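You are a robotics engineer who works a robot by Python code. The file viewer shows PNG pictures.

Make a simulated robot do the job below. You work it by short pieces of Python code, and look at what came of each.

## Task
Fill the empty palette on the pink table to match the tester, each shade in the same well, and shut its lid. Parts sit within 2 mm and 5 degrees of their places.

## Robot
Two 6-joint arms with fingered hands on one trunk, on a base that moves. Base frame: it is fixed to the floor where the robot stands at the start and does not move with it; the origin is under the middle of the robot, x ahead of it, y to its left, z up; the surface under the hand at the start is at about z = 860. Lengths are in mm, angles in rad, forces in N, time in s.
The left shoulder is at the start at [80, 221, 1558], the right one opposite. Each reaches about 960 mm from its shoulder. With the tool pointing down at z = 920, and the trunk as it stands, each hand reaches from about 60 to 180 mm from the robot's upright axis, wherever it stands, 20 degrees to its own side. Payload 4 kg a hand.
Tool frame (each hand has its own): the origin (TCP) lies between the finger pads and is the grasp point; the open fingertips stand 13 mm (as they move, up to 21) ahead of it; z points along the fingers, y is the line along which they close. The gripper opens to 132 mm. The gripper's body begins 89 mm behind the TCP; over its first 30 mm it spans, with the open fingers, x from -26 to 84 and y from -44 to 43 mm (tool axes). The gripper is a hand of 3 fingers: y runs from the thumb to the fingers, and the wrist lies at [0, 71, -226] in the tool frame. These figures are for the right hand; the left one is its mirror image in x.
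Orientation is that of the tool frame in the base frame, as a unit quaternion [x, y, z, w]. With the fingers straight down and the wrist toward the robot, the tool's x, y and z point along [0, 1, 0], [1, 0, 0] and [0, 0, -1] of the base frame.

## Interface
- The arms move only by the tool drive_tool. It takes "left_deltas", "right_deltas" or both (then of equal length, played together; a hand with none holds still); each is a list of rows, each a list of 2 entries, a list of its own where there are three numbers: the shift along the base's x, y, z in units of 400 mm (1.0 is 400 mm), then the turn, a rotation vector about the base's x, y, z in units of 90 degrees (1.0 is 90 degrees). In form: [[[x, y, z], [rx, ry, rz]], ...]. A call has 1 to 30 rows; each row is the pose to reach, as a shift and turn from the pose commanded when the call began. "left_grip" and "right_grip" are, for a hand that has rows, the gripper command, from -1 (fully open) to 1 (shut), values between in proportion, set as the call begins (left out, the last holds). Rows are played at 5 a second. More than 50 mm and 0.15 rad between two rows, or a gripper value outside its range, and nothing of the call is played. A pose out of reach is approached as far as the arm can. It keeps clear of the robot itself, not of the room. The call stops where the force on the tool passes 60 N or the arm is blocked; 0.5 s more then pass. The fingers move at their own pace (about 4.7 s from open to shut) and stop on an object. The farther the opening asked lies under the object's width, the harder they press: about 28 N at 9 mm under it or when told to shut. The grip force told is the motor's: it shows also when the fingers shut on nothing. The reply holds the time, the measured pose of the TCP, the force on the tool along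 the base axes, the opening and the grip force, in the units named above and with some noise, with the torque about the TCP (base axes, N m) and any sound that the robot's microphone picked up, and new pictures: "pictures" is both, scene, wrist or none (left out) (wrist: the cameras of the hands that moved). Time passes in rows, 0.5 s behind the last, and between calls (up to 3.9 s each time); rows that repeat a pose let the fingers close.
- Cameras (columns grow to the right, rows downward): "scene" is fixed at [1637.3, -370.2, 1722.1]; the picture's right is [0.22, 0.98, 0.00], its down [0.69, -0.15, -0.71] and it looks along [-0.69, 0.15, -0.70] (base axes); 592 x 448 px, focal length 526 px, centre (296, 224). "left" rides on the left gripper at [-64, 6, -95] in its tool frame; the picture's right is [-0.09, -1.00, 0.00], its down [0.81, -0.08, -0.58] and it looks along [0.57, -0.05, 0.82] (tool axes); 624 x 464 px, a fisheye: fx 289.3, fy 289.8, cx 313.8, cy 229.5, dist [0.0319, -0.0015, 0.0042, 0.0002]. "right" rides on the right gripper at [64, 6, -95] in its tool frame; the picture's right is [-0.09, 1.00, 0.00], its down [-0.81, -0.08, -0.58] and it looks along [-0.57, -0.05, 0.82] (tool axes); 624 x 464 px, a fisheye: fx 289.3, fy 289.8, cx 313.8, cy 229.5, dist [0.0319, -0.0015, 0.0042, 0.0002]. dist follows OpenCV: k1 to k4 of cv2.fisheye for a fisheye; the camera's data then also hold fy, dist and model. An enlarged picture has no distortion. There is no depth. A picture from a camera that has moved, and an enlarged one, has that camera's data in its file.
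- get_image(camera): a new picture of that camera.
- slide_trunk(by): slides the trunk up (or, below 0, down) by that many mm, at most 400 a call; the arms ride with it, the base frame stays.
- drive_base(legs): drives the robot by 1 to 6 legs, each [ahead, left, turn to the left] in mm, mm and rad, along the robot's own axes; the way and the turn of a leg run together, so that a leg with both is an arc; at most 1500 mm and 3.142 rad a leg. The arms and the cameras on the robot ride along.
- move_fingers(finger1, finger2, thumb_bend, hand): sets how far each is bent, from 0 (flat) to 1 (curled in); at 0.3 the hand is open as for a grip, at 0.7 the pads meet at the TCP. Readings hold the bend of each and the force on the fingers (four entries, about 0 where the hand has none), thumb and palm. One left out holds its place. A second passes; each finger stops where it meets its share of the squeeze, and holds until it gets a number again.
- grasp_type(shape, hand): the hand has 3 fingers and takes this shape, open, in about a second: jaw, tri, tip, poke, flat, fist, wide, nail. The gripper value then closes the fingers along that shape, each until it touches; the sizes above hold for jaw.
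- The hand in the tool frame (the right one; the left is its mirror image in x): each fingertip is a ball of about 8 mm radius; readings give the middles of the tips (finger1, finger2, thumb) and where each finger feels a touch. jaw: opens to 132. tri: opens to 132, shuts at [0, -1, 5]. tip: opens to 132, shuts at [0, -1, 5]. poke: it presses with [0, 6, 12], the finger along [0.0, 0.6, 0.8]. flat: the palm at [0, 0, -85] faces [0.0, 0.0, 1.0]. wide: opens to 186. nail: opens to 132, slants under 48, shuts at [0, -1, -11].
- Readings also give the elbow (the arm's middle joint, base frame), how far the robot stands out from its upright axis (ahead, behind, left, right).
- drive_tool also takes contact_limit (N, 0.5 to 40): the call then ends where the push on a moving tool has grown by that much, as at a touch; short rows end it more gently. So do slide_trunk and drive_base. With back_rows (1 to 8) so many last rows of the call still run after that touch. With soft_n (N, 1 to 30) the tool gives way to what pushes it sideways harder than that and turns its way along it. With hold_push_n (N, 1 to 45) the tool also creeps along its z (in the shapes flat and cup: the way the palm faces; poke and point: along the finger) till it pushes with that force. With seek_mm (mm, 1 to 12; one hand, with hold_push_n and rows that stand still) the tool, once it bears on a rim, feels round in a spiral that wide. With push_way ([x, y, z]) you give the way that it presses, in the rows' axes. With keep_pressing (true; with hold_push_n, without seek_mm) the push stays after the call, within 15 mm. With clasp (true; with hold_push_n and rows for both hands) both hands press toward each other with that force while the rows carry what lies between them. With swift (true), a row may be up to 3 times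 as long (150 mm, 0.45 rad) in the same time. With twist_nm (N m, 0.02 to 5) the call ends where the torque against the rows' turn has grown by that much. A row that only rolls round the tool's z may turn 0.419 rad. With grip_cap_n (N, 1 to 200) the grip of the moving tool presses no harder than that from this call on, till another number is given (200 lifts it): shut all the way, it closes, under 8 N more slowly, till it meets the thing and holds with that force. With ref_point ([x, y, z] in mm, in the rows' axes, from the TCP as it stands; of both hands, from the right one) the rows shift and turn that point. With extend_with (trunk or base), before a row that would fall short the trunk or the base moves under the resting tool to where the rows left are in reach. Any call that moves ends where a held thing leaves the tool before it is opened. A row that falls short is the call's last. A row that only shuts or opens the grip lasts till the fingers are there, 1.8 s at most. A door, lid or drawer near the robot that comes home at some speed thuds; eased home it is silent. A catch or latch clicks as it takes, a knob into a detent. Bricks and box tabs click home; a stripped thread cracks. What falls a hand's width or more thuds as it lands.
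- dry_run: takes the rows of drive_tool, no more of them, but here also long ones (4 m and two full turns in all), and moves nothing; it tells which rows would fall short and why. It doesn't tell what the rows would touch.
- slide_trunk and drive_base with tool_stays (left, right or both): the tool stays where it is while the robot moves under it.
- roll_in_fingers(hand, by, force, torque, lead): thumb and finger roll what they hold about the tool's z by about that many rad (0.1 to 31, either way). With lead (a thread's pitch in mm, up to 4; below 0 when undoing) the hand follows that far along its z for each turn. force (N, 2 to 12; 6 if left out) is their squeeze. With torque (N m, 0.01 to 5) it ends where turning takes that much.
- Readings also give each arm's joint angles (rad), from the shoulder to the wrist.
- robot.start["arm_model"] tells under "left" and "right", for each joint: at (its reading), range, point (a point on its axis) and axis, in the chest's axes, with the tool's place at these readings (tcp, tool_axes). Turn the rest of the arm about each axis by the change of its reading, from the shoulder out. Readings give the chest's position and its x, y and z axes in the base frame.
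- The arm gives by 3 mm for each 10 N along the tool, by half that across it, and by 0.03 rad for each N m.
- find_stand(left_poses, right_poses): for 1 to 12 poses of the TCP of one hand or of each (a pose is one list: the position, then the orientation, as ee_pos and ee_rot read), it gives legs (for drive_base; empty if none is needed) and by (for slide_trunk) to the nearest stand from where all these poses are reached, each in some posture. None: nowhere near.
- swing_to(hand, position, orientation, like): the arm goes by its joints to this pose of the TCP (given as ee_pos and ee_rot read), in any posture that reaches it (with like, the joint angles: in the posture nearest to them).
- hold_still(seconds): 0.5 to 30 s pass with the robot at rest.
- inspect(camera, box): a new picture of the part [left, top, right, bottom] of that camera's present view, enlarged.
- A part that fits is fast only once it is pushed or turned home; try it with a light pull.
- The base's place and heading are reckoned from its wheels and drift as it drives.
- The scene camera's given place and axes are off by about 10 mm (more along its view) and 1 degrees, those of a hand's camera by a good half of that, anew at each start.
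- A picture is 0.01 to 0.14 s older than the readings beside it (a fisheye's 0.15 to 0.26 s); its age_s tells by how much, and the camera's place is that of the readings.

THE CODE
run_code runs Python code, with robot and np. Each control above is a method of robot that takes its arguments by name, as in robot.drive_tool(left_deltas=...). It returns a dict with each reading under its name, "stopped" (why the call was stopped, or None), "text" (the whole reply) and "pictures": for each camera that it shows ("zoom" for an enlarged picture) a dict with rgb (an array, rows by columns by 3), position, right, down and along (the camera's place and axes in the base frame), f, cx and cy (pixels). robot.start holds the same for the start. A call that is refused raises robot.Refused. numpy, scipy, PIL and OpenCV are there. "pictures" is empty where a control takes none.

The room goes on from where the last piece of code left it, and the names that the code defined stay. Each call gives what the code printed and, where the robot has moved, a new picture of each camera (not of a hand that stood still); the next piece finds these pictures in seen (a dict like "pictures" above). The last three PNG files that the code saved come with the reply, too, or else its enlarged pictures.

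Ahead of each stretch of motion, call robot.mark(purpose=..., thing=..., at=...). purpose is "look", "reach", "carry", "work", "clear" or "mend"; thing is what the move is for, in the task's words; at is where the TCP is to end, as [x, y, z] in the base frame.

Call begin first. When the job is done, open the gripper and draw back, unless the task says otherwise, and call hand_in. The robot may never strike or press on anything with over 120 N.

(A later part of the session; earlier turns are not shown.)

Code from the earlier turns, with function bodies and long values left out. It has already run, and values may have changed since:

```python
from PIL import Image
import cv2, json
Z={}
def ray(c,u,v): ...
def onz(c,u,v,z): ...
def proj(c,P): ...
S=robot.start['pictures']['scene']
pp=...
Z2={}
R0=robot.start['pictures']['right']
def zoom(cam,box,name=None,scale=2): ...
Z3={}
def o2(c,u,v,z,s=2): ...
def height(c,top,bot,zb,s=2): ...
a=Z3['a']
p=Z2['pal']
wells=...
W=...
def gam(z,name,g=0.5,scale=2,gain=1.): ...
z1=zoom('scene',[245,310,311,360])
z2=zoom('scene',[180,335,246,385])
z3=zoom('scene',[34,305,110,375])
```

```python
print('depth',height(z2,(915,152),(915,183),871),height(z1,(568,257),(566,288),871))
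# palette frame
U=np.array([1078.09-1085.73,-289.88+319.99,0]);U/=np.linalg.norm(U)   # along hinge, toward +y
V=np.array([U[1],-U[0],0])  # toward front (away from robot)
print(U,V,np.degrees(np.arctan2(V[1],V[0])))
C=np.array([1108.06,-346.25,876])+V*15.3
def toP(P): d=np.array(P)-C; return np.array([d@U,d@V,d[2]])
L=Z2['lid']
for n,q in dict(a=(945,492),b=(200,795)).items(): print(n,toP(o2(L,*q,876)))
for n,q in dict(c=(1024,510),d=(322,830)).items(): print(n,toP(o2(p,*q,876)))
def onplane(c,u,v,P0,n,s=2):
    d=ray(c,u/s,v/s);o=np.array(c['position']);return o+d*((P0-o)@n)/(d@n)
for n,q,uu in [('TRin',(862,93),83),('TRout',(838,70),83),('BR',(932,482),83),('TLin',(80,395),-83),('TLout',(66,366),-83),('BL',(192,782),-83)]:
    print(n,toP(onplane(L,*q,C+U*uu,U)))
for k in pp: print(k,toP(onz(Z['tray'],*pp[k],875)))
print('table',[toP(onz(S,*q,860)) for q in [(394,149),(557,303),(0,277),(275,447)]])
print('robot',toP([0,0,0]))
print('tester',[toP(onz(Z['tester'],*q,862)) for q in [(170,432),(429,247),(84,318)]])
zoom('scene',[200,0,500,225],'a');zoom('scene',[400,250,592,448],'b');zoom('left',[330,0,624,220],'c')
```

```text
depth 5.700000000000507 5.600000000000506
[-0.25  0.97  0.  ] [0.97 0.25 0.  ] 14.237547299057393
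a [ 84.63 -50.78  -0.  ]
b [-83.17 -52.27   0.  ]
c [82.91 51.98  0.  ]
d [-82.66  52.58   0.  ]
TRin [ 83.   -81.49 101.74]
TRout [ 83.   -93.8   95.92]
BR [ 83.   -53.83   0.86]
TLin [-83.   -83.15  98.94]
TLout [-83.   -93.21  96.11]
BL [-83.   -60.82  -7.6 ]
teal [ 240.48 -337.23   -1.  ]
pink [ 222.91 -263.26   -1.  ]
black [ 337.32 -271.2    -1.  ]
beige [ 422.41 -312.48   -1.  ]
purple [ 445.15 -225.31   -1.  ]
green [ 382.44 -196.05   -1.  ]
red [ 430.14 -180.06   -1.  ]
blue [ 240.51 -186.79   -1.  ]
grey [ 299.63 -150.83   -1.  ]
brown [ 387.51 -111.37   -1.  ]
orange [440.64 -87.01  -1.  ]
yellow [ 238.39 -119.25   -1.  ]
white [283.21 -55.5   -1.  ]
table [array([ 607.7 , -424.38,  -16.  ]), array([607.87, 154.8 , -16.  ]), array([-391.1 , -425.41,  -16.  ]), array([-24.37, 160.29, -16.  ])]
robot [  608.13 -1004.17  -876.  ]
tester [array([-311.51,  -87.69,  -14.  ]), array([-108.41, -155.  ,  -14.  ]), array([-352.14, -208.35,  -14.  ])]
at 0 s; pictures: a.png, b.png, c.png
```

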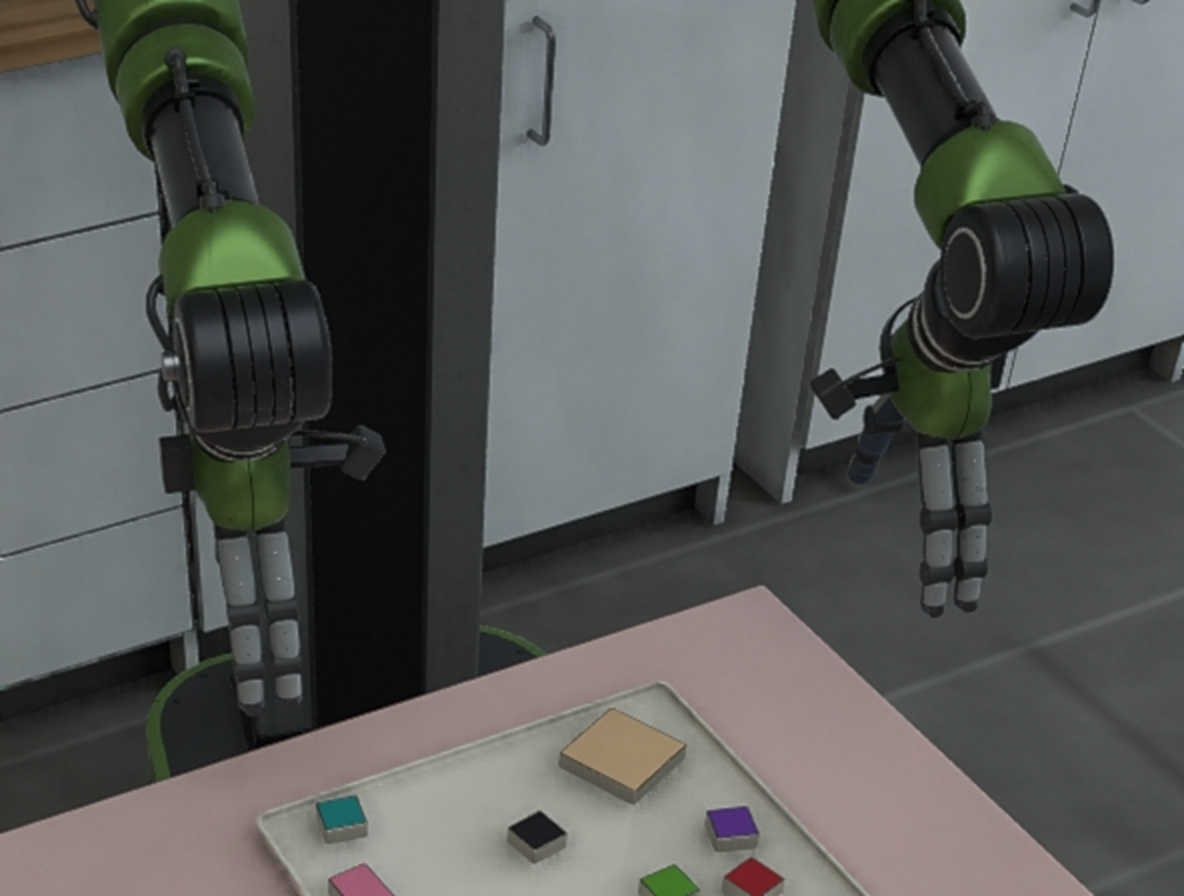

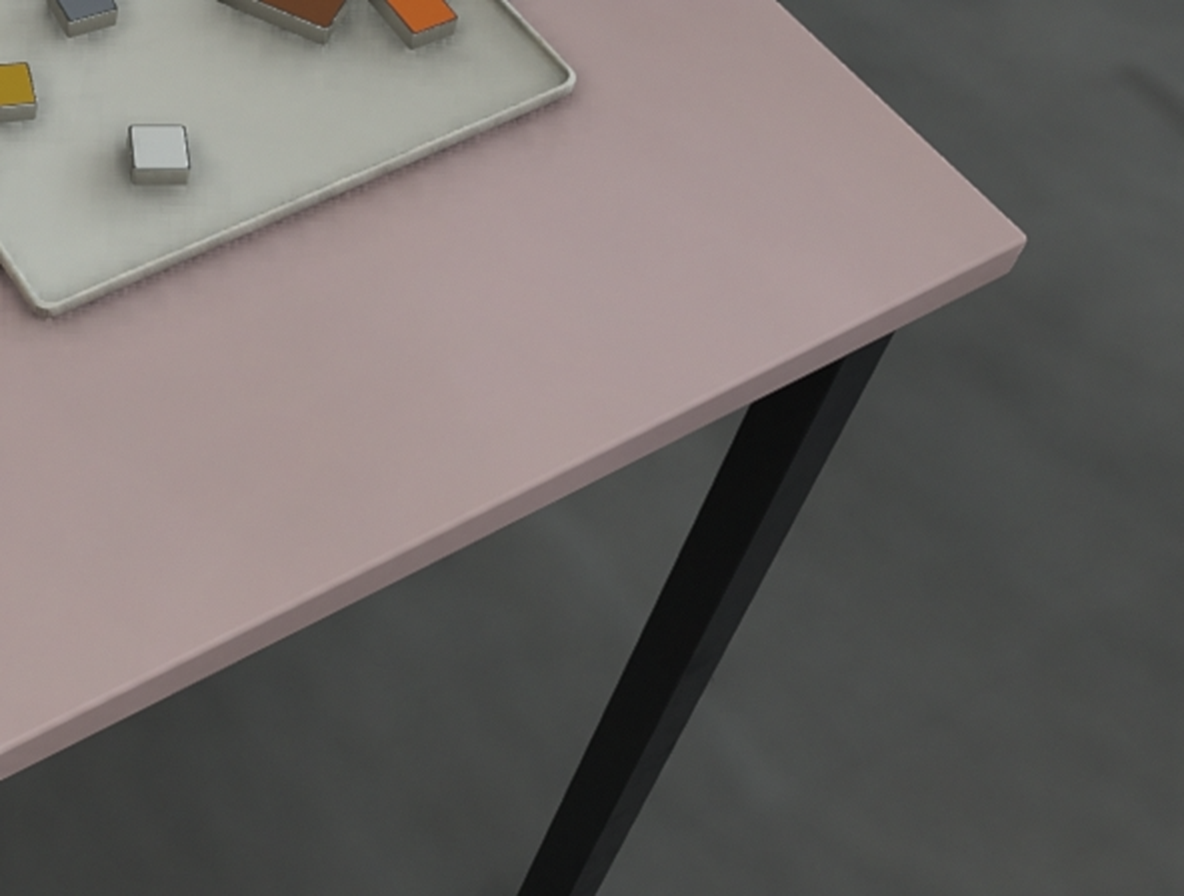

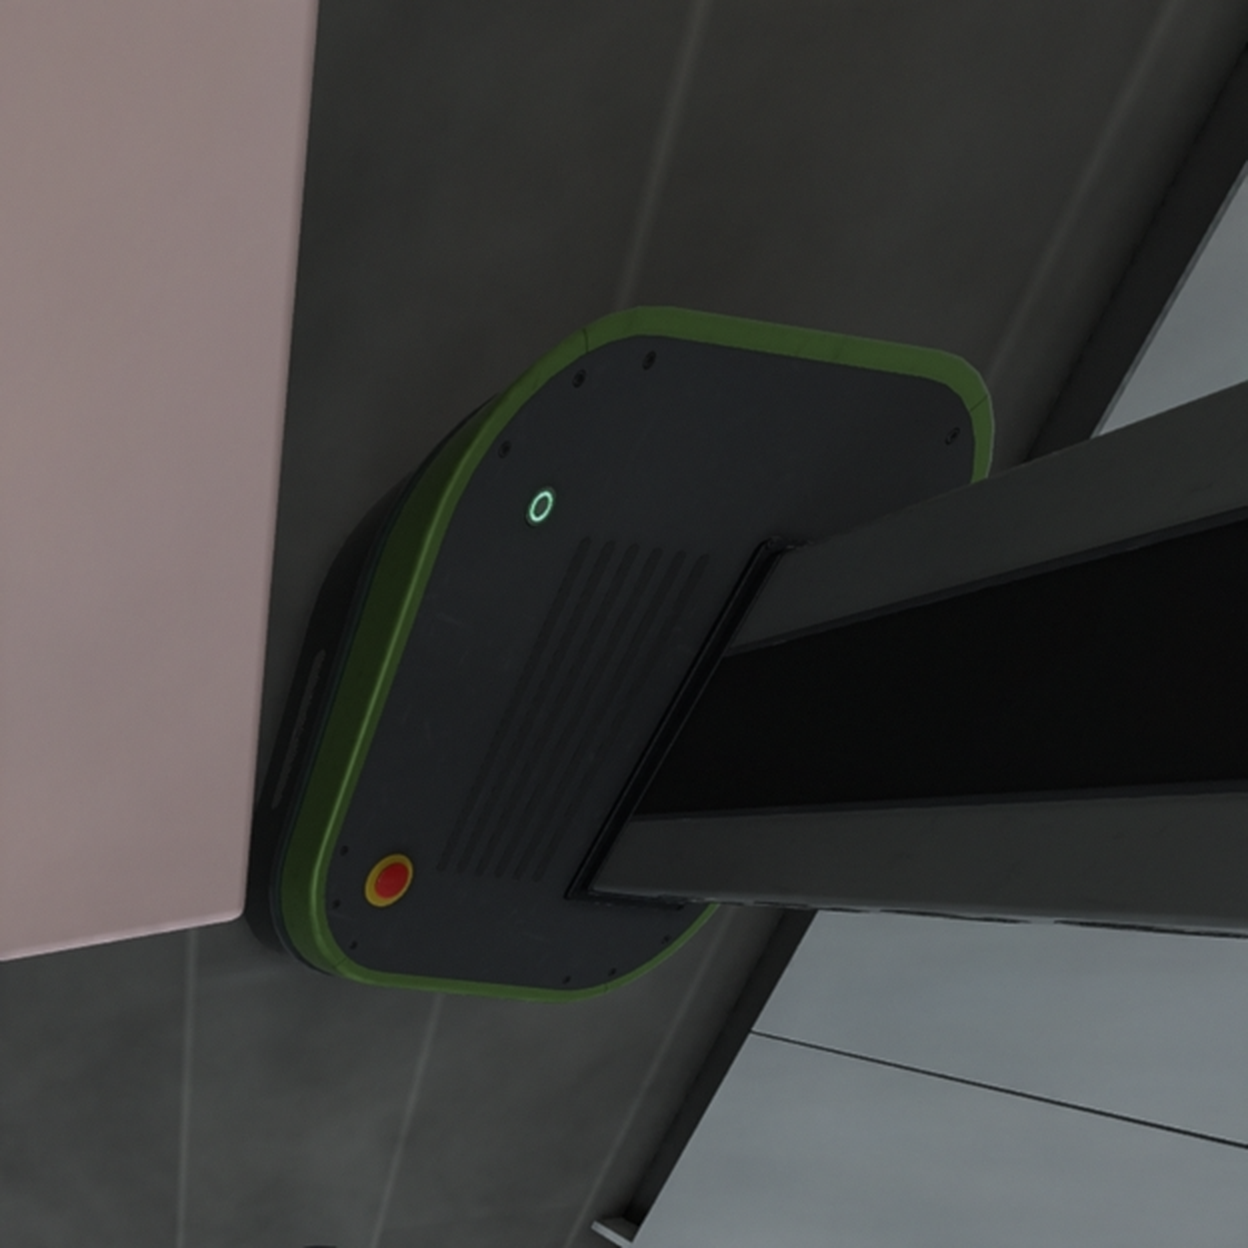

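```python
from scipy.spatial.transform import Rotation as Rot
from scipy.optimize import least_squares
from scipy import ndimage as ndi
AM=robot.start['arm_model']
def fk(side,q):
    m=AM[side];R=np.eye(3);t=np.zeros(3);pts=[]
    for i in range(7):
        ax=np.array(m['axis'][i]);pt=np.array(m['point'][i])
        pts.append(R@pt+t)
        if np.linalg.norm(ax)<.5: continue
        Ri=Rot.from_rotvec(ax/np.linalg.norm(ax)*(q[i]-m['at'][i])).as_matrix()
        t=R@(pt-Ri@pt)+t;R=R@Ri
    return R@np.array(m['tcp'])+t, R@np.array(m['tool_axes']).T, pts
def Rz(d): return Rot.from_euler('z',d,degrees=True).as_matrix()
RD=np.array([[0,1,0],[1,0,0],[0,0,-1.]])
def Ry_(yaw): return Rz(yaw)@RD
def ik(side,P,R):
    m=AM[side]
    w=P+R@np.array([0,70.7,-225.6]); s=np.array(m['point'][1]); d=w-s
    yaw=np.arctan2(d[1],d[0]); r=np.hypot(d[0],d[1]); D=np.linalg.norm(d)
    l1,l2=376.9,344.2
    if D>l1+l2-1: return None
    q=np.array(m['at']);q[0]=yaw*np.sign(m['axis'][0][2])
    el=np.pi-np.arccos((l1*l1+l2*l2-D*D)/(2*l1*l2)); a1=np.arctan2(d[2],r)-np.arccos((l1*l1+D*D-l2*l2)/(2*l1*D))
    q[1]+=a1-np.arctan2(-267.7,265.3); q[3]+=el-(np.arctan2(-118,323.3)-np.arctan2(-267.7,265.3))
    q[4]=0;q[5]=m['at'][5];q[6]=0
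    def res(x):
        qq=q.copy();qq[4:]=x
        return Rot.from_matrix(fk(side,qq)[1]@R.T).as_rotvec()
    ty=np.arctan2(R[1,1],R[0,1])-yaw; ty=(ty+np.pi)%(2*np.pi)-np.pi
    sol=least_squares(res,[0,-1.2,ty*np.sign(m['axis'][6][2])])
    q[4:]=sol.x
    return q,D
# pan poses from scene zooms by colour segmentation
SZ={k:(26,26) for k in pp};SZ.update(beige=(57,57),pink=(57,26),brown=(57,26),orange=(57,26))
def seg_pan(z,P0,zt,tol=22):
    uv=proj(z,P0)[0];im=cv2.GaussianBlur(z['rgb'],(0,0),1).astype(float)
    u,v=int(uv[0]),int(uv[1]);col=im[v-3:v+4,u-3:u+4].mean((0,1))
    m=np.linalg.norm(im-col,axis=2)<tol;lab,_=ndi.label(m);m=ndi.binary_fill_holes(lab==lab[v,u])
    cnt=max(cv2.findContours(m.astype(np.uint8),cv2.RETR_EXTERNAL,cv2.CHAIN_APPROX_NONE)[0],key=len)[:,0]+.5
    W=np.array([onz(z,a,b,zt) for a,b in cnt])
    return cv2.minAreaRect(W[:,:2].astype(np.float32))
PAN={};SCZ={}
for k in pp:
    P0=onz(Z['tray'],*pp[k],875);uv=proj(S,P0)[0]
    z=zoom('scene',[uv[0]-45,uv[1]-34,uv[0]+45,uv[1]+34]);SCZ[k]=z
    (x,y),(w,h),a=seg_pan(z,P0,875)
    if h>w: a-=90;w,h=h,w
    PAN[k]=np.array([x,y,875,a]);print(k,PAN[k],round(w,1),round(h,1),'rel',round(a-14.24,1))
Image.fromarray(S['rgb']).save('a.png')
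```

```text
teal [ 737.55 -192.87  875.    -87.5 ] 23.3 23.2 rel -101.7
pink [ 813.51 -190.85  875.     19.69] 54.2 23.1 rel 5.5
black [777.86 -82.17 875.   -65.77] 24.1 23.8 rel -80.0
beige [718.08 -10.04 875.    38.28] 54.4 54.2 rel 24.0
purple [796.38  33.87 875.    86.13] 23.3 23.2 rel 71.9
green [839.03 -19.56 875.    17.93] 23.8 23.4 rel 3.7
red [844.12  29.97 875.    29.89] 23.4 23.2 rel 15.7
blue [ 882.73 -155.12  875.     75.42] 22.9 22.9 rel 61.2
grey [903.17 -89.05 875.     7.67] 24.4 23.4 rel -6.6
brown [920.62   6.78 875.    46.42] 55.1 24.2 rel 32.2
orange [930.62  64.02 875.    12.64] 54.2 23.0 rel -1.6
yellow [ 949.13 -140.29  875.     84.74] 23.2 23.1 rel 70.5
white [999.88 -81.54 875.    77.46] 23.2 22.8 rel 63.2
at 0 s; pictures: a.png
```

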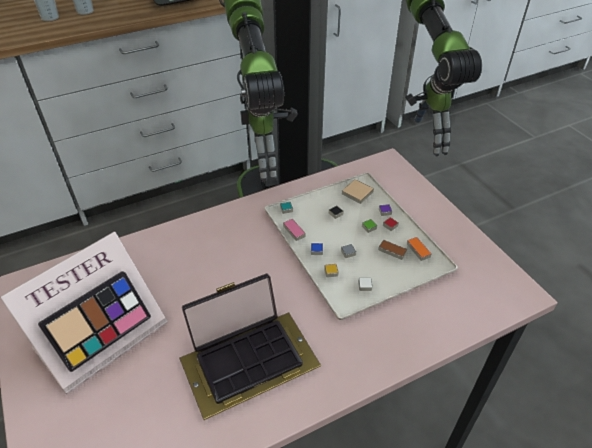

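```python
A0=14.24
def fromP(u,v,h=0): return C+U*u+V*v+np.array([0,0,h])
WELL=dict(beige=(-46.5,-15.5),brown=(0,-15.5),black=(31,-31),blue=(62,-31),purple=(31,0),white=(62,0),yellow=(-62,31),teal=(-31,31),red=(0,31),pink=(46.5,31))
def chk(st,P,yaw,side='right'):
    ur,vr,h,zc=st;B=fromP(ur,vr);B[2]=zc;Rb=Rz(A0+h);B=B+Rb@np.array([5,0,0])
    return ik(side,Rb.T@(P-B),Rb.T@Ry_(A0+yaw))
def show(st):
    print('STAND',st,fromP(st[0],st[1]))
    for k,yaws in dict(yellow=[0,-90,-180],white=[0,-90,-180],pink=[-90],blue=[-90]).items():
        for y in yaws: print(k,y,chk(st,fromP(*WELL[k],12),y))
    for k in ['teal','beige','white','red']:
        for y in [0,-45,-90,-135]:
            print(' pick',k,y,chk(st,PAN[k][:3]+[0,0,3],y))
show((380,-680,0,1380))
show((400,-620,0,1420))
```

```text
STAND (380, -680, 0, 1380) [ 370.32 -141.4   876.  ]
yellow 0 None
yellow -90 None
yellow -180 (array([ 0.38,  0.65,  0.  ,  1.05,  0.27, -1.06,  2.71]), np.float64(659.3274829699201))
white 0 None
white -90 (array([ 0.27,  0.73,  0.  ,  0.9 ,  0.69, -1.8 ,  1.4 ]), np.float64(678.2967148033692))
white -180 (array([ 0.18,  0.45,  0.  ,  1.38,  0.13, -1.15,  2.95]), np.float64(601.178278260954))
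pink -90 (array([ 0.28,  0.91,  0.  ,  0.57,  0.67, -1.68,  1.3 ]), np.float64(709.7390297226328))
blue -90 (array([ 0.29,  0.62,  0.  ,  1.1 ,  0.7 , -1.87,  1.45]), np.float64(651.007397565969))
 pick teal 0 (array([-0.24, -0.07,  0.  ,  2.04,  0.32, -2.64,  0.46]), np.float64(441.6527215077864))
 pick teal -45 (array([-0.1 , -0.14,  0.  ,  2.11,  0.74, -2.31,  1.3 ]), np.float64(419.6089484112154))
 pick teal -90 (array([-0.04, -0.28,  0.  ,  2.24,  0.73, -1.84,  1.85]), np.float64(382.55737258605683))
 pick teal -135 (array([-0.14, -0.42,  0.  ,  2.34,  0.41, -1.35,  2.53]), np.float64(351.1452898836205))
 pick beige 0 (array([-0.63,  0.2 ,  0.  ,  1.72,  0.61, -2.42,  1.  ]), np.float64(525.0332767368342))
 pick beige -45 (array([-0.56,  0.08,  0.  ,  1.87,  0.76, -2.01,  1.66]), np.float64(487.2333994261493))
 pick beige -90 (array([-0.58, -0.06,  0.  ,  2.03,  0.57, -1.55,  2.27]), np.float64(444.4405672844314))
 pick beige -135 (array([-0.72, -0.13,  0.  ,  2.1 ,  0.04, -1.28,  3.08]), np.float64(423.56550758826296))
 pick white 0 (array([-0.2 ,  0.76,  0.  ,  0.83,  0.17, -2.27,  0.26]), np.float64(686.8316370263154))
 pick white -45 (array([-0.12,  0.64,  0.  ,  1.04,  0.62, -2.07,  1.1 ]), np.float64(660.8708914331214))
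 pick white -90 (array([-0.1 ,  0.47,  0.  ,  1.32,  0.7 , -1.68,  1.79]), np.float64(614.0608447086507))
 pick white -135 (array([-0.15,  0.34,  0.  ,  1.52,  0.41, -1.3 ,  2.51]), np.float64(572.4145034570142))
 pick red 0 (array([-0.5 ,  0.52,  0.  ,  1.25,  0.45, -2.35,  0.73]), np.float64(626.4688765849554))
 pick red -45 (array([-0.44,  0.4 ,  0.  ,  1.44,  0.73, -2.  ,  1.48]), np.float64(589.876749013021))
 pick red -90 (array([-0.44,  0.25,  0.  ,  1.65,  0.62, -1.56,  2.12]), np.float64(542.7376879146668))
 pick red -135 (array([-0.53,  0.16,  0.  ,  1.77,  0.17, -1.26,  2.9 ]), np.float64(513.3882264655123))
STAND (400, -620, 0, 1420) [ 423.56 -107.26  876.  ]
yellow 0 None
yellow -90 (array([ 0.5 ,  0.97,  0.  ,  0.33,  0.6 , -1.67,  1.02]), np.float64(719.8119094014531))
yellow -180 (array([ 0.45,  0.49,  0.  ,  1.2 ,  0.32, -1.07,  2.63]), np.float64(634.9788351130429))
white 0 (array([ 0.19,  0.75,  0.  ,  0.76, -0.15, -2.2 , -0.23]), np.float64(693.9296084615613))
white -90 (array([ 0.33,  0.55,  0.  ,  1.11,  0.68, -1.85,  1.37]), np.float64(649.3653365552481))
white -180 (array([ 0.24,  0.28,  0.  ,  1.52,  0.17, -1.13,  2.88]), np.float64(573.289380239048))
pink -90 (array([ 0.34,  0.67,  0.  ,  0.89,  0.67, -1.79,  1.3 ]), np.float64(679.8664555029111))
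blue -90 (array([ 0.35,  0.45,  0.  ,  1.26,  0.69, -1.91,  1.39]), np.float64(623.7944683083388))
 pick teal 0 (array([-0.22, -0.26,  0.  ,  2.1 ,  0.24, -2.52,  0.36]), np.float64(423.5892132827545))
 pick teal -45 (array([-0.04, -0.34,  0.  ,  2.16,  0.64, -2.23,  1.13]), np.float64(406.1117425940667))
 pick teal -90 (array([ 0.05, -0.48,  0.  ,  2.26,  0.71, -1.76,  1.67]), np.float64(376.8721220566205))
 pick teal -135 (array([-0.07, -0.63,  0.  ,  2.34,  0.47, -1.19,  2.36]), np.float64(352.35841348068516))
 pick beige 0 (array([-0.68,  0.02,  0.  ,  1.82,  0.59, -2.33,  0.99]), np.float64(499.61901327153083))
 pick beige -45 (array([-0.6 , -0.1 ,  0.  ,  1.96,  0.74, -1.9 ,  1.62]), np.float64(464.58582086576587))
 pick beige -90 (array([-0.64, -0.24,  0.  ,  2.09,  0.55, -1.41,  2.25]), np.float64(427.54928658431044))
 pick beige -135 (array([-0.82, -0.31,  0.  ,  2.14, -0.02, -1.13, -3.1 ]), np.float64(412.1282539559851))
 pick white 0 (array([-0.18,  0.52,  0.  ,  1.12,  0.16, -2.33,  0.26]), np.float64(648.516762719581))
 pick white -45 (array([-0.1 ,  0.44,  0.  ,  1.26,  0.61, -2.1 ,  1.09]), np.float64(624.5566521488669))
 pick white -90 (array([-0.07,  0.29,  0.  ,  1.48,  0.7 , -1.68,  1.75]), np.float64(580.7054096369203))
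 pick white -135 (array([-0.12,  0.16,  0.  ,  1.66,  0.43, -1.26,  2.47]), np.float64(541.2738673027568))
 pick red 0 (array([-0.52,  0.32,  0.  ,  1.43,  0.46, -2.33,  0.75]), np.float64(591.8358224110622))
 pick red -45 (array([-0.45,  0.21,  0.  ,  1.59,  0.72, -1.96,  1.47]), np.float64(556.9967226809217))
 pick red -90 (array([-0.46,  0.07,  0.  ,  1.77,  0.62, -1.5 ,  2.1 ]), np.float64(513.5000906636384))
 pick red -135 (array([-0.57, -0.02,  0.  ,  1.87,  0.15, -1.17,  2.92]), np.float64(487.70544407631047))
at 0 s; pictures: none, as the robot has not moved
```

```python
def stand_from_sh(us,vs,h,zc):
    c,s=np.cos(np.radians(h)),np.sin(np.radians(h))
    return (us-(79.4*s-220.8*c),vs-(79.4*c+220.8*s),h,zc)
PY=dict(teal=-101.7,pink=-84.5,black=-80,beige=-66,purple=-108.1,red=-74.3,blue=-118.8,brown=-57.8,yellow=-109.5,white=-116.8)
need=[('pick '+k,PAN[k][:3]+[0,0,h],y) for k,y in PY.items() for h in (3,70)]
need+=[('put %s %d'%(k,y),fromP(*WELL[k],h),y) for k,y in [('beige',-90),('brown',-90),('blue',-90),('pink',-180),('white',-180),('yellow',-180),('teal',-180),('red',-180)] for h in (12,60)]
def margin(st,verbose=False):
    out=[]
    for n,P,y in need:
        r=chk(st,P,y)
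        if r is None: return (-9,n)
        q,D=r
        m=min(2.007-abs(q[5]),3.0-abs(q[6]),(q[3]-0.25)/2,2.565-q[3])
        out.append((round(m,3),n))
        if verbose: print(n,q,round(D))
    return min(out)
res=[]
for us in (150,180,210):
  for vs in (-560,-585,-610):
    for zc in (1260,1320,1380,1440):
        res.append((margin(stand_from_sh(us,vs,22,zc)),us,vs,zc))
res.sort(reverse=True)
for r in res[:16]: print(r)
```

```text
((np.float64(0.044), 'put white -180'), 150, -560, 1440)
((np.float64(0.039), 'put white -180'), 150, -585, 1440)
((np.float64(-0.002), 'pick pink'), 180, -560, 1440)
((np.float64(-0.064), 'pick pink'), 210, -560, 1440)
((np.float64(-0.068), 'pick pink'), 150, -610, 1380)
((np.float64(-0.074), 'pick pink'), 150, -585, 1380)
((np.float64(-0.075), 'pick pink'), 150, -560, 1380)
((np.float64(-0.119), 'pick pink'), 180, -610, 1380)
((np.float64(-0.128), 'pick pink'), 180, -585, 1380)
((np.float64(-0.135), 'pick pink'), 180, -560, 1380)
((np.float64(-0.183), 'pick pink'), 210, -585, 1380)
((np.float64(-0.19), 'pick pink'), 150, -610, 1320)
((np.float64(-0.195), 'pick pink'), 210, -560, 1380)
((np.float64(-0.2), 'pick pink'), 150, -585, 1320)
((np.float64(-0.207), 'pick pink'), 150, -560, 1320)
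((np.float64(-0.237), 'pick pink'), 180, -610, 1320)
at 0 s; pictures: none, as the robot has not moved
```

```python
res=[]
for us in (145,160,175,190):
  for vs in (-530,-550,-570,-590):
    for zc in (1440,1460,1480,1500):
        res.append((margin(stand_from_sh(us,vs,22,zc)),us,vs,zc))
res.sort(reverse=True)
for r in res[:16]: print(r)
st=stand_from_sh(*res[0][1:3],22,res[0][3]);print(st);margin(st,True)
```

```text
((np.float64(0.135), 'put white -180'), 175, -530, 1500)
((np.float64(0.111), 'pick pink'), 190, -530, 1500)
((np.float64(0.102), 'pick pink'), 175, -530, 1480)
((np.float64(0.099), 'put white -180'), 160, -530, 1500)
((np.float64(0.099), 'pick pink'), 175, -550, 1480)
((np.float64(0.093), 'put white -180'), 160, -550, 1500)
((np.float64(0.089), 'put white -180'), 160, -530, 1480)
((np.float64(0.084), 'put white -180'), 160, -550, 1480)
((np.float64(0.075), 'put white -180'), 160, -550, 1460)
((np.float64(0.07), 'put white -180'), 160, -570, 1460)
((np.float64(0.066), 'pick pink'), 190, -530, 1480)
((np.float64(0.066), 'pick pink'), 190, -550, 1480)
((np.float64(0.063), 'put white -180'), 145, -530, 1500)
((np.float64(0.058), 'put white -180'), 145, -550, 1500)
((np.float64(0.058), 'put beige -90'), 160, -530, 1460)
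((np.float64(0.056), 'pick pink'), 175, -530, 1460)
(np.float64(349.9784315711232), np.float64(-686.3315338788364), 22, 1500)
pick teal [ 0.41 -0.54  0.    2.06  0.69 -1.42  1.67] 435
pick teal [ 0.41 -0.56  0.    2.26  0.68 -1.56  1.8 ] 375
pick pink [ 0.47 -0.29  0.    1.89  0.69 -1.71  1.46] 483
pick pink [ 0.47 -0.28  0.    2.08  0.72 -1.86  1.59] 429
pick black [ 0.06 -0.25  0.    1.86  0.69 -1.5   1.71] 490
pick black [ 0.06 -0.25  0.    2.05  0.69 -1.65  1.84] 437
pick beige [-0.25 -0.2   0.    1.81  0.68 -1.47  1.77] 502
pick beige [-0.25 -0.19  0.    2.    0.68 -1.62  1.89] 451
pick purple [-0.24 -0.09  0.    1.71  0.45 -1.07  2.4 ] 529
pick purple [-0.24 -0.08  0.    1.9   0.41 -1.25  2.49] 480
pick red [-0.08  0.09  0.    1.51  0.69 -1.47  1.74] 574
pick red [-0.08  0.09  0.    1.7   0.68 -1.62  1.86] 530
pick blue [ 0.37 -0.2   0.    1.81  0.62 -1.29  2.01] 503
pick blue [ 0.37 -0.19  0.    2.    0.6  -1.45  2.12] 452
pick brown [ 0.06  0.28  0.    1.26  0.68 -1.7   1.37] 625
pick brown [ 0.06  0.27  0.    1.46  0.71 -1.85  1.5 ] 584
pick yellow [ 0.39  0.01  0.    1.6   0.66 -1.39  1.86] 555
pick yellow [ 0.39  0.02  0.    1.79  0.65 -1.55  1.98] 509
pick white [ 0.28  0.17  0.    1.41  0.61 -1.23  2.03] 596
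pick white [ 0.28  0.17  0.    1.6   0.58 -1.39  2.15] 554
put beige -90 [ 0.9   0.7   0.    0.61  0.59 -1.68  1.01] 707
put beige -90 [ 0.9   0.63  0.    0.88  0.62 -1.84  1.12] 682
put brown -90 [ 0.83  0.58  0.    0.81  0.62 -1.71  1.12] 689
put brown -90 [ 0.83  0.55  0.    1.02  0.64 -1.85  1.22] 663
put blue -90 [ 0.74  0.43  0.    1.06  0.66 -1.74  1.25] 658
put blue -90 [ 0.74  0.42  0.    1.23  0.68 -1.85  1.34] 630
put pink -180 [ 0.64  0.35  0.    1.18  0.21 -0.87  2.8 ] 638
put pink -180 [ 0.64  0.34  0.    1.34  0.19 -1.01  2.84] 610
put white -180 [ 0.63  0.25  0.    1.33  0.19 -0.91  2.83] 611
put white -180 [ 0.63  0.25  0.    1.48  0.18 -1.05  2.87] 582
put yellow -180 [ 0.83  0.48  0.    0.99  0.38 -0.86  2.53] 668
put yellow -180 [ 0.83  0.46  0.    1.16  0.34 -1.    2.6 ] 641
put teal -180 [ 0.78  0.43  0.    1.06  0.33 -0.86  2.61] 658
put teal -180 [ 0.78  0.42  0.    1.23  0.3  -1.01  2.67] 631
put red -180 [ 0.73  0.4   0.    1.12  0.28 -0.87  2.69] 649
put red -180 [ 0.73  0.38  0.    1.28  0.26 -1.01  2.74] 621
at 0 s; pictures: none, as the robot has not moved
```

```python
r=robot.get_image(camera='right');print(r.keys());print(r['text'])
r=robot.get_image(camera='right');print(r['text'])
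np.set_printoptions(precision=4)
print({a:b for a,b in r['pictures']['right'].items() if a!='rgb'})
np.set_printoptions(precision=2)
ZF1=zoom('right',[440,160,540,260],'a');ZF2=zoom('right',[105,205,185,285],'b')
for z in (ZF1,ZF2): print({a:b for a,b in z.items() if a!='rgb'},z['rgb'].shape)
```

```text
dict_keys(['stopped', 'text', 'taken', 'pictures'])
taken
taken
{'position': array([ 606.4, -156.6, 1037.1]), 'right': array([ 0.9958, -0.0917, -0.0009]), 'down': array([-0.0744, -0.8141,  0.5759]), 'along': array([-0.0536, -0.5735, -0.8175]), 'f': 289.3, 'cx': 313.8, 'cy': 229.5, 'fy': 289.8, 'dist': array([ 0.0319, -0.0015,  0.0042,  0.0002]), 'model': 'fisheye', 'age_s': 0.196}
{'position': array([ 606.4, -156.6, 1037.1]), 'right': array([ 1.  , -0.09, -0.  ]), 'down': array([-0.07, -0.81,  0.58]), 'along': array([-0.05, -0.57, -0.82]), 'f': 1193.7, 'cx': -553.8, 'cy': 414.5, 'age_s': 0.196} (624, 624, 3)
{'position': array([ 606.4, -156.6, 1037.1]), 'right': array([ 1.  , -0.09, -0.  ]), 'down': array([-0.07, -0.81,  0.58]), 'along': array([-0.05, -0.57, -0.82]), 'f': 1569.3, 'cx': 1367.7, 'cy': 209.5, 'age_s': 0.196} (624, 624, 3)
at 0 s; pictures: a.png, b.png
```

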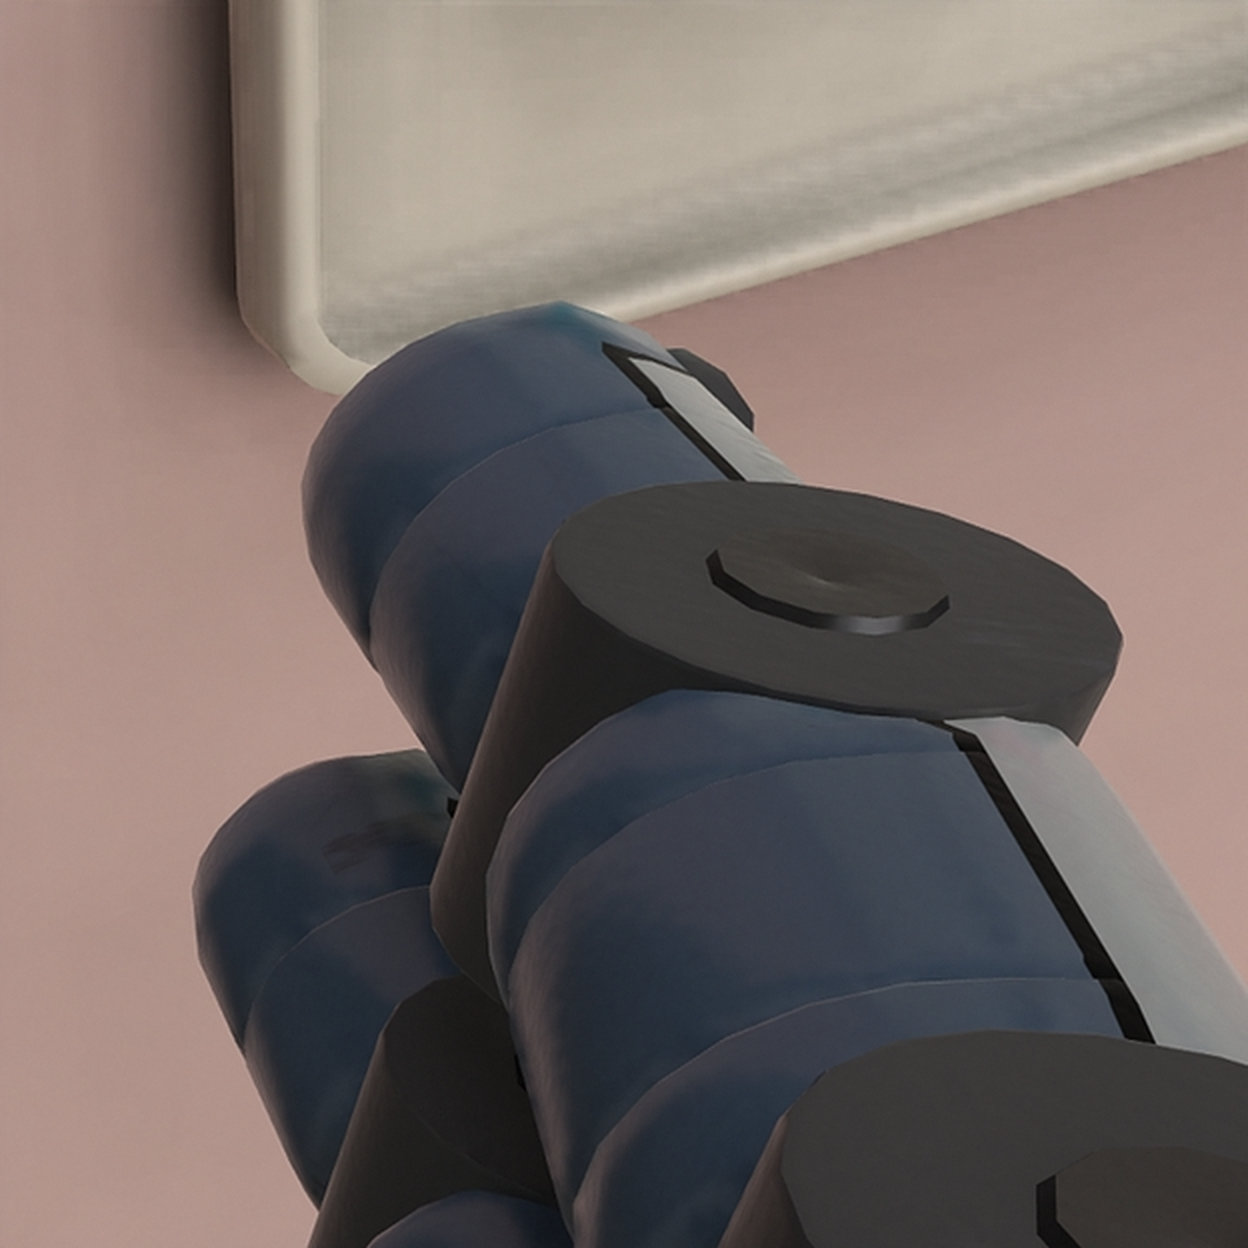

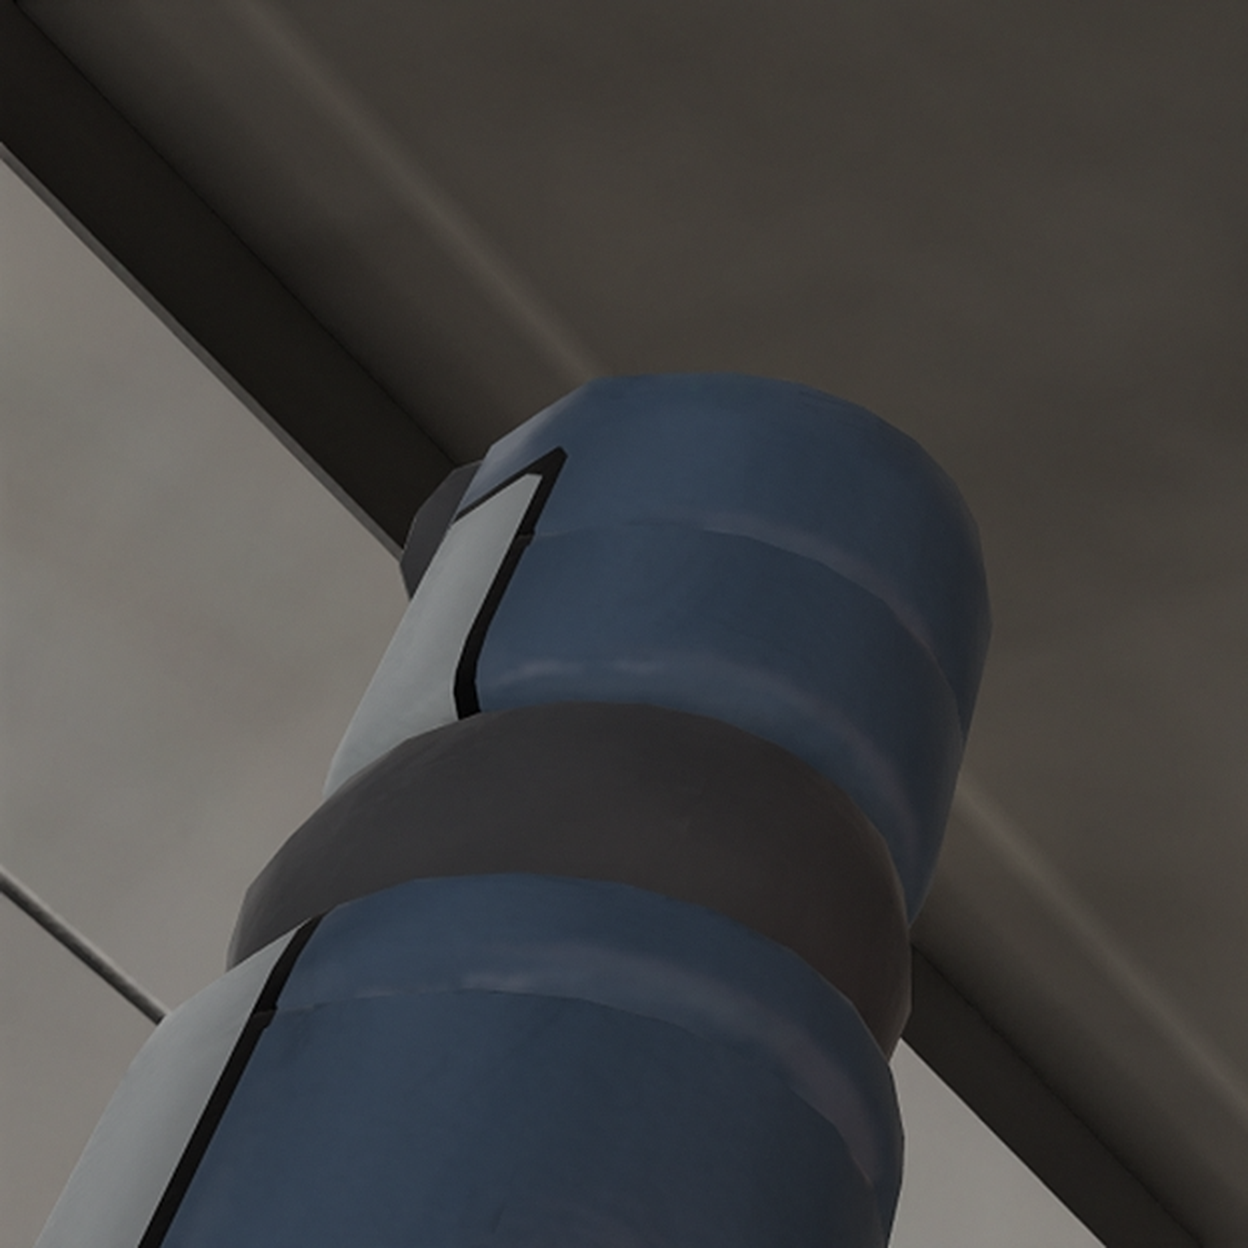

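```python
st=stand_from_sh(166,-553,23,1475);print(st,margin(st))
B=fromP(st[0],st[1])[:2]-np.array([6,-1]);th=np.radians(A0+st[2])
Vm=np.array([[np.sin(th),-(1-np.cos(th))],[1-np.cos(th),np.sin(th)]])/th
leg=np.linalg.solve(Vm,B);print(B,th,leg)
def Q(R): return Rot.from_matrix(R).as_quat().tolist()
fs=robot.find_stand(right_poses=[list(P)+Q(Ry_(A0+y)) for n,P,y in need[0:8:2]+need[20::2]])
print(fs['text'])
robot.mark(purpose='reach',thing='black pan',at=[778,-82,880])
r=robot.drive_base(legs=[[float(leg[0]),float(leg[1]),float(th)]])
print(r['text']);last=r
```

```text
(np.float64(338.2234200402505), np.float64(-712.3615185345554), 23, 1475) (np.float64(0.094), 'put white -180')
[ 343.23 -188.85] 0.6499606134426884 [ 269.68 -293.7 ]
legs: [[675.0, -375.0, 0.0], [0.0, 0.0, 0.262]]
by: -200.0
time: 3.4
left_ee_pos: [683.8, 352.0, 942.5]
left_ee_rot: [0.439, 0.898, 0.0, -0.001]
left_contact_force: [0.1, 0.2, -0.7]
left_moment: [0.02, -0.04, 0.0]
left_finger_gap: 132.0
left_gripper_force: 0.0
left_shape: jaw
left_bend: [0.3, 0.3, 0.3]
left_finger forces: [0.0, 0.0, 0.0, 0.1, 0.0, 0.0]
left_fingertips: [[-11.9, 73.1, 5.2], [12.2, 73.8, 4.7], [-0.2, -75.0, 3.9]]
left_joint angles: [0.0, 0.677, 0.0, 0.646, 0.0, -2.021, 0.0]
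left_elbow: [486.9, 197.5, 1289.1]
right_ee_pos: [956.1, 4.5, 943.0]
right_ee_rot: [0.439, 0.899, -0.001, 0.0]
right_contact_force: [-0.4, 0.6, -0.8]
right_moment: [0.0, 0.02, 0.01]
right_finger_gap: 132.0
right_gripper_force: 0.0
right_shape: jaw
right_bend: [0.3, 0.3, 0.3]
right_finger forces: [0.0, 0.0, 0.0, 0.0, 0.0, 0.0]
right_fingertips: [[11.6, 74.4, 5.2], [-12.0, 74.0, 4.1], [0.4, -75.6, 3.6]]
right_joint angles: [0.0, 0.675, 0.0, 0.651, 0.0, -2.025, 0.0]
right_elbow: [754.5, -151.4, 1289.9]
trunk travel left (down, up): [-811.0, 29.0]
robot x, y, heading: [344.8, -187.7, 0.657]
stands out: [725.0, 290.0, 293.0, 292.0]
chest position: [351.2, -187.1, 1558.2]
chest axes: [[0.7889, 0.6145, -0.0031], [-0.6146, 0.7889, -0.0002], [0.0023, 0.002, 1.0]]
at 3 s; pictures: scene, right, left
```

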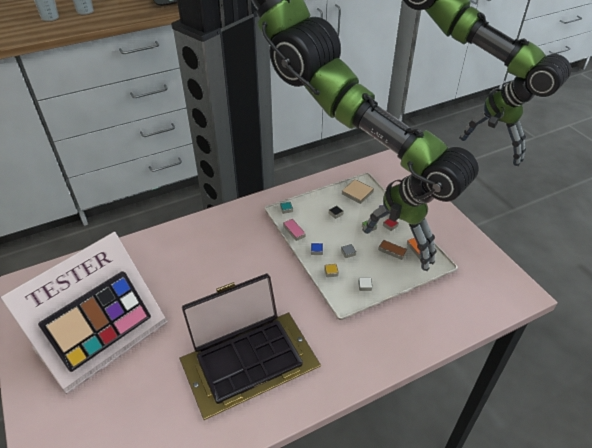

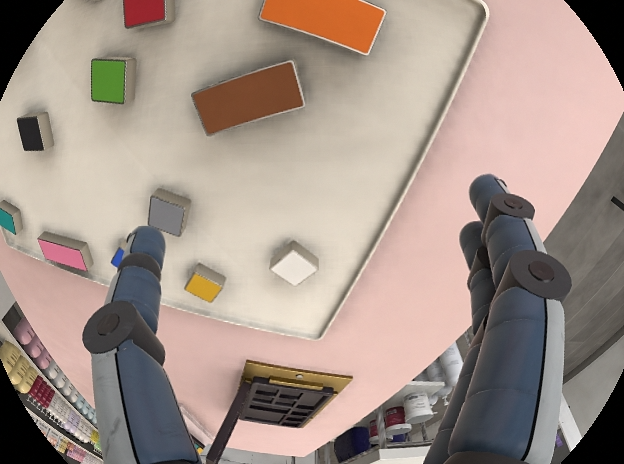

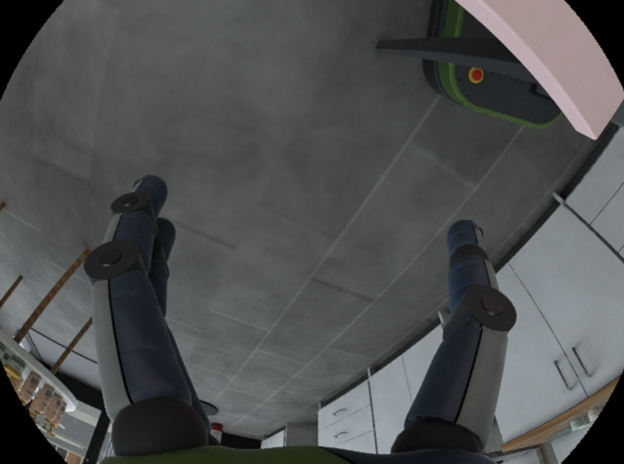

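```python
def camR(c):
    R=np.stack([c['right'],c['down'],c['along']],1).astype(float);u,_,vt=np.linalg.svd(R);return u@vt
def zoom_at(cam,P,m=8,name=None,c=None,minw=60):
    c=c or robot.get_image(camera=cam)['pictures'][cam]
    uv=proj(c,P);lo=uv.min(0)-m;hi=uv.max(0)+m;mid=(lo+hi)/2;h=np.maximum((hi-lo)/2,minw/2)
    H,W=c['rgb'].shape[:2]
    b=np.r_[np.maximum(mid-h,0),np.minimum(mid+h,[W,H])]
    return zoom(cam,b,name)
def corners(k,pose=None,g=0):
    x,y,z,a=PAN[k] if pose is None else pose;w,h=SZ[k]
    return np.array([[x,y,z]+Rz(a)@np.array([i*(w/2+g),j*(h/2+g),0]) for i,j in [(1,1),(-1,1),(-1,-1),(1,-1)]])
def sheet(zs,name,n=3,s=400):
    ims=[np.array(Image.fromarray(z if isinstance(z,np.ndarray) else z['rgb']).resize((s,s))) for z in zs]
    while len(ims)%n: ims.append(np.zeros_like(ims[0]))
    Image.fromarray(np.vstack([np.hstack(ims[i:i+n]) for i in range(0,len(ims),n)])).save(name+'.png')
VIEW=[]
c=seen['right']
v1={k:zoom_at('right',corners(k,g=10),c=c) for k in ['green','brown','black','white','yellow','pink']}
sheet(list(v1.values()),'a')
zp1=zoom('right',[205,345,365,445],'b')
np.set_printoptions(precision=4)
print({a:b for a,b in c.items() if a!='rgb'})
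for k,z in v1.items(): print(k,z['position'],z['f'],z['rgb'].shape)
for cc,rr in [(c,last),(R0,robot.start)]:
    Rt=Rot.from_quat(rr['right_ee_rot']).as_matrix();print(Rt.T@(cc['position']-rr['right_ee_pos']),'\n',Rt.T@camR(cc))
np.set_printoptions(precision=2)
cl=seen['left'];print('table corner from left',onz(cl,615,113,860),toP(onz(cl,615,113,860)),toP(last['left_ee_pos']))
zs=zoom('scene',[350,195,450,275],'c')
```

```text
{'position': array([ 921.7,   57.9, 1036.3]), 'right': array([ 0.8424,  0.5389, -0.0007]), 'down': array([ 0.4411, -0.6887,  0.5754]), 'along': array([ 0.3097, -0.4849, -0.8179]), 'f': 289.3, 'cx': 313.8, 'cy': 229.5, 'fy': 289.8, 'dist': array([ 0.0319, -0.0015,  0.0042,  0.0002]), 'model': 'fisheye', 'age_s': 0.214}
green [ 921.7   57.9 1036.3] 1145.8 (624, 624, 3)
brown [ 921.7   57.9 1036.3] 924.4 (624, 624, 3)
black [ 921.7   57.9 1036.3] 933.0 (624, 624, 3)
white [ 921.7   57.9 1036.3] 1759.0 (624, 624, 3)
yellow [ 921.7   57.9 1036.3] 1821.0 (624, 624, 3)
pink [ 921.7   57.9 1036.3] 1008.4 (624, 624, 3)
[ 63.1821   5.541  -93.3656] 
 [[-0.093  -0.8149 -0.5721]
 [ 0.9957 -0.0767 -0.0526]
 [-0.0011 -0.5745  0.8185]]
[ 64.6346   6.7654 -95.1183] 
 [[-0.0917 -0.8133 -0.5746]
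 [ 0.9958 -0.0752 -0.0524]
 [-0.0006 -0.577   0.8168]]
table corner from left [539.11 135.78 860.  ] [ 607.16 -448.22  -16.  ] [ 781.15 -254.8    66.5 ]
at 3 s; pictures: a.png, b.png, c.png
```

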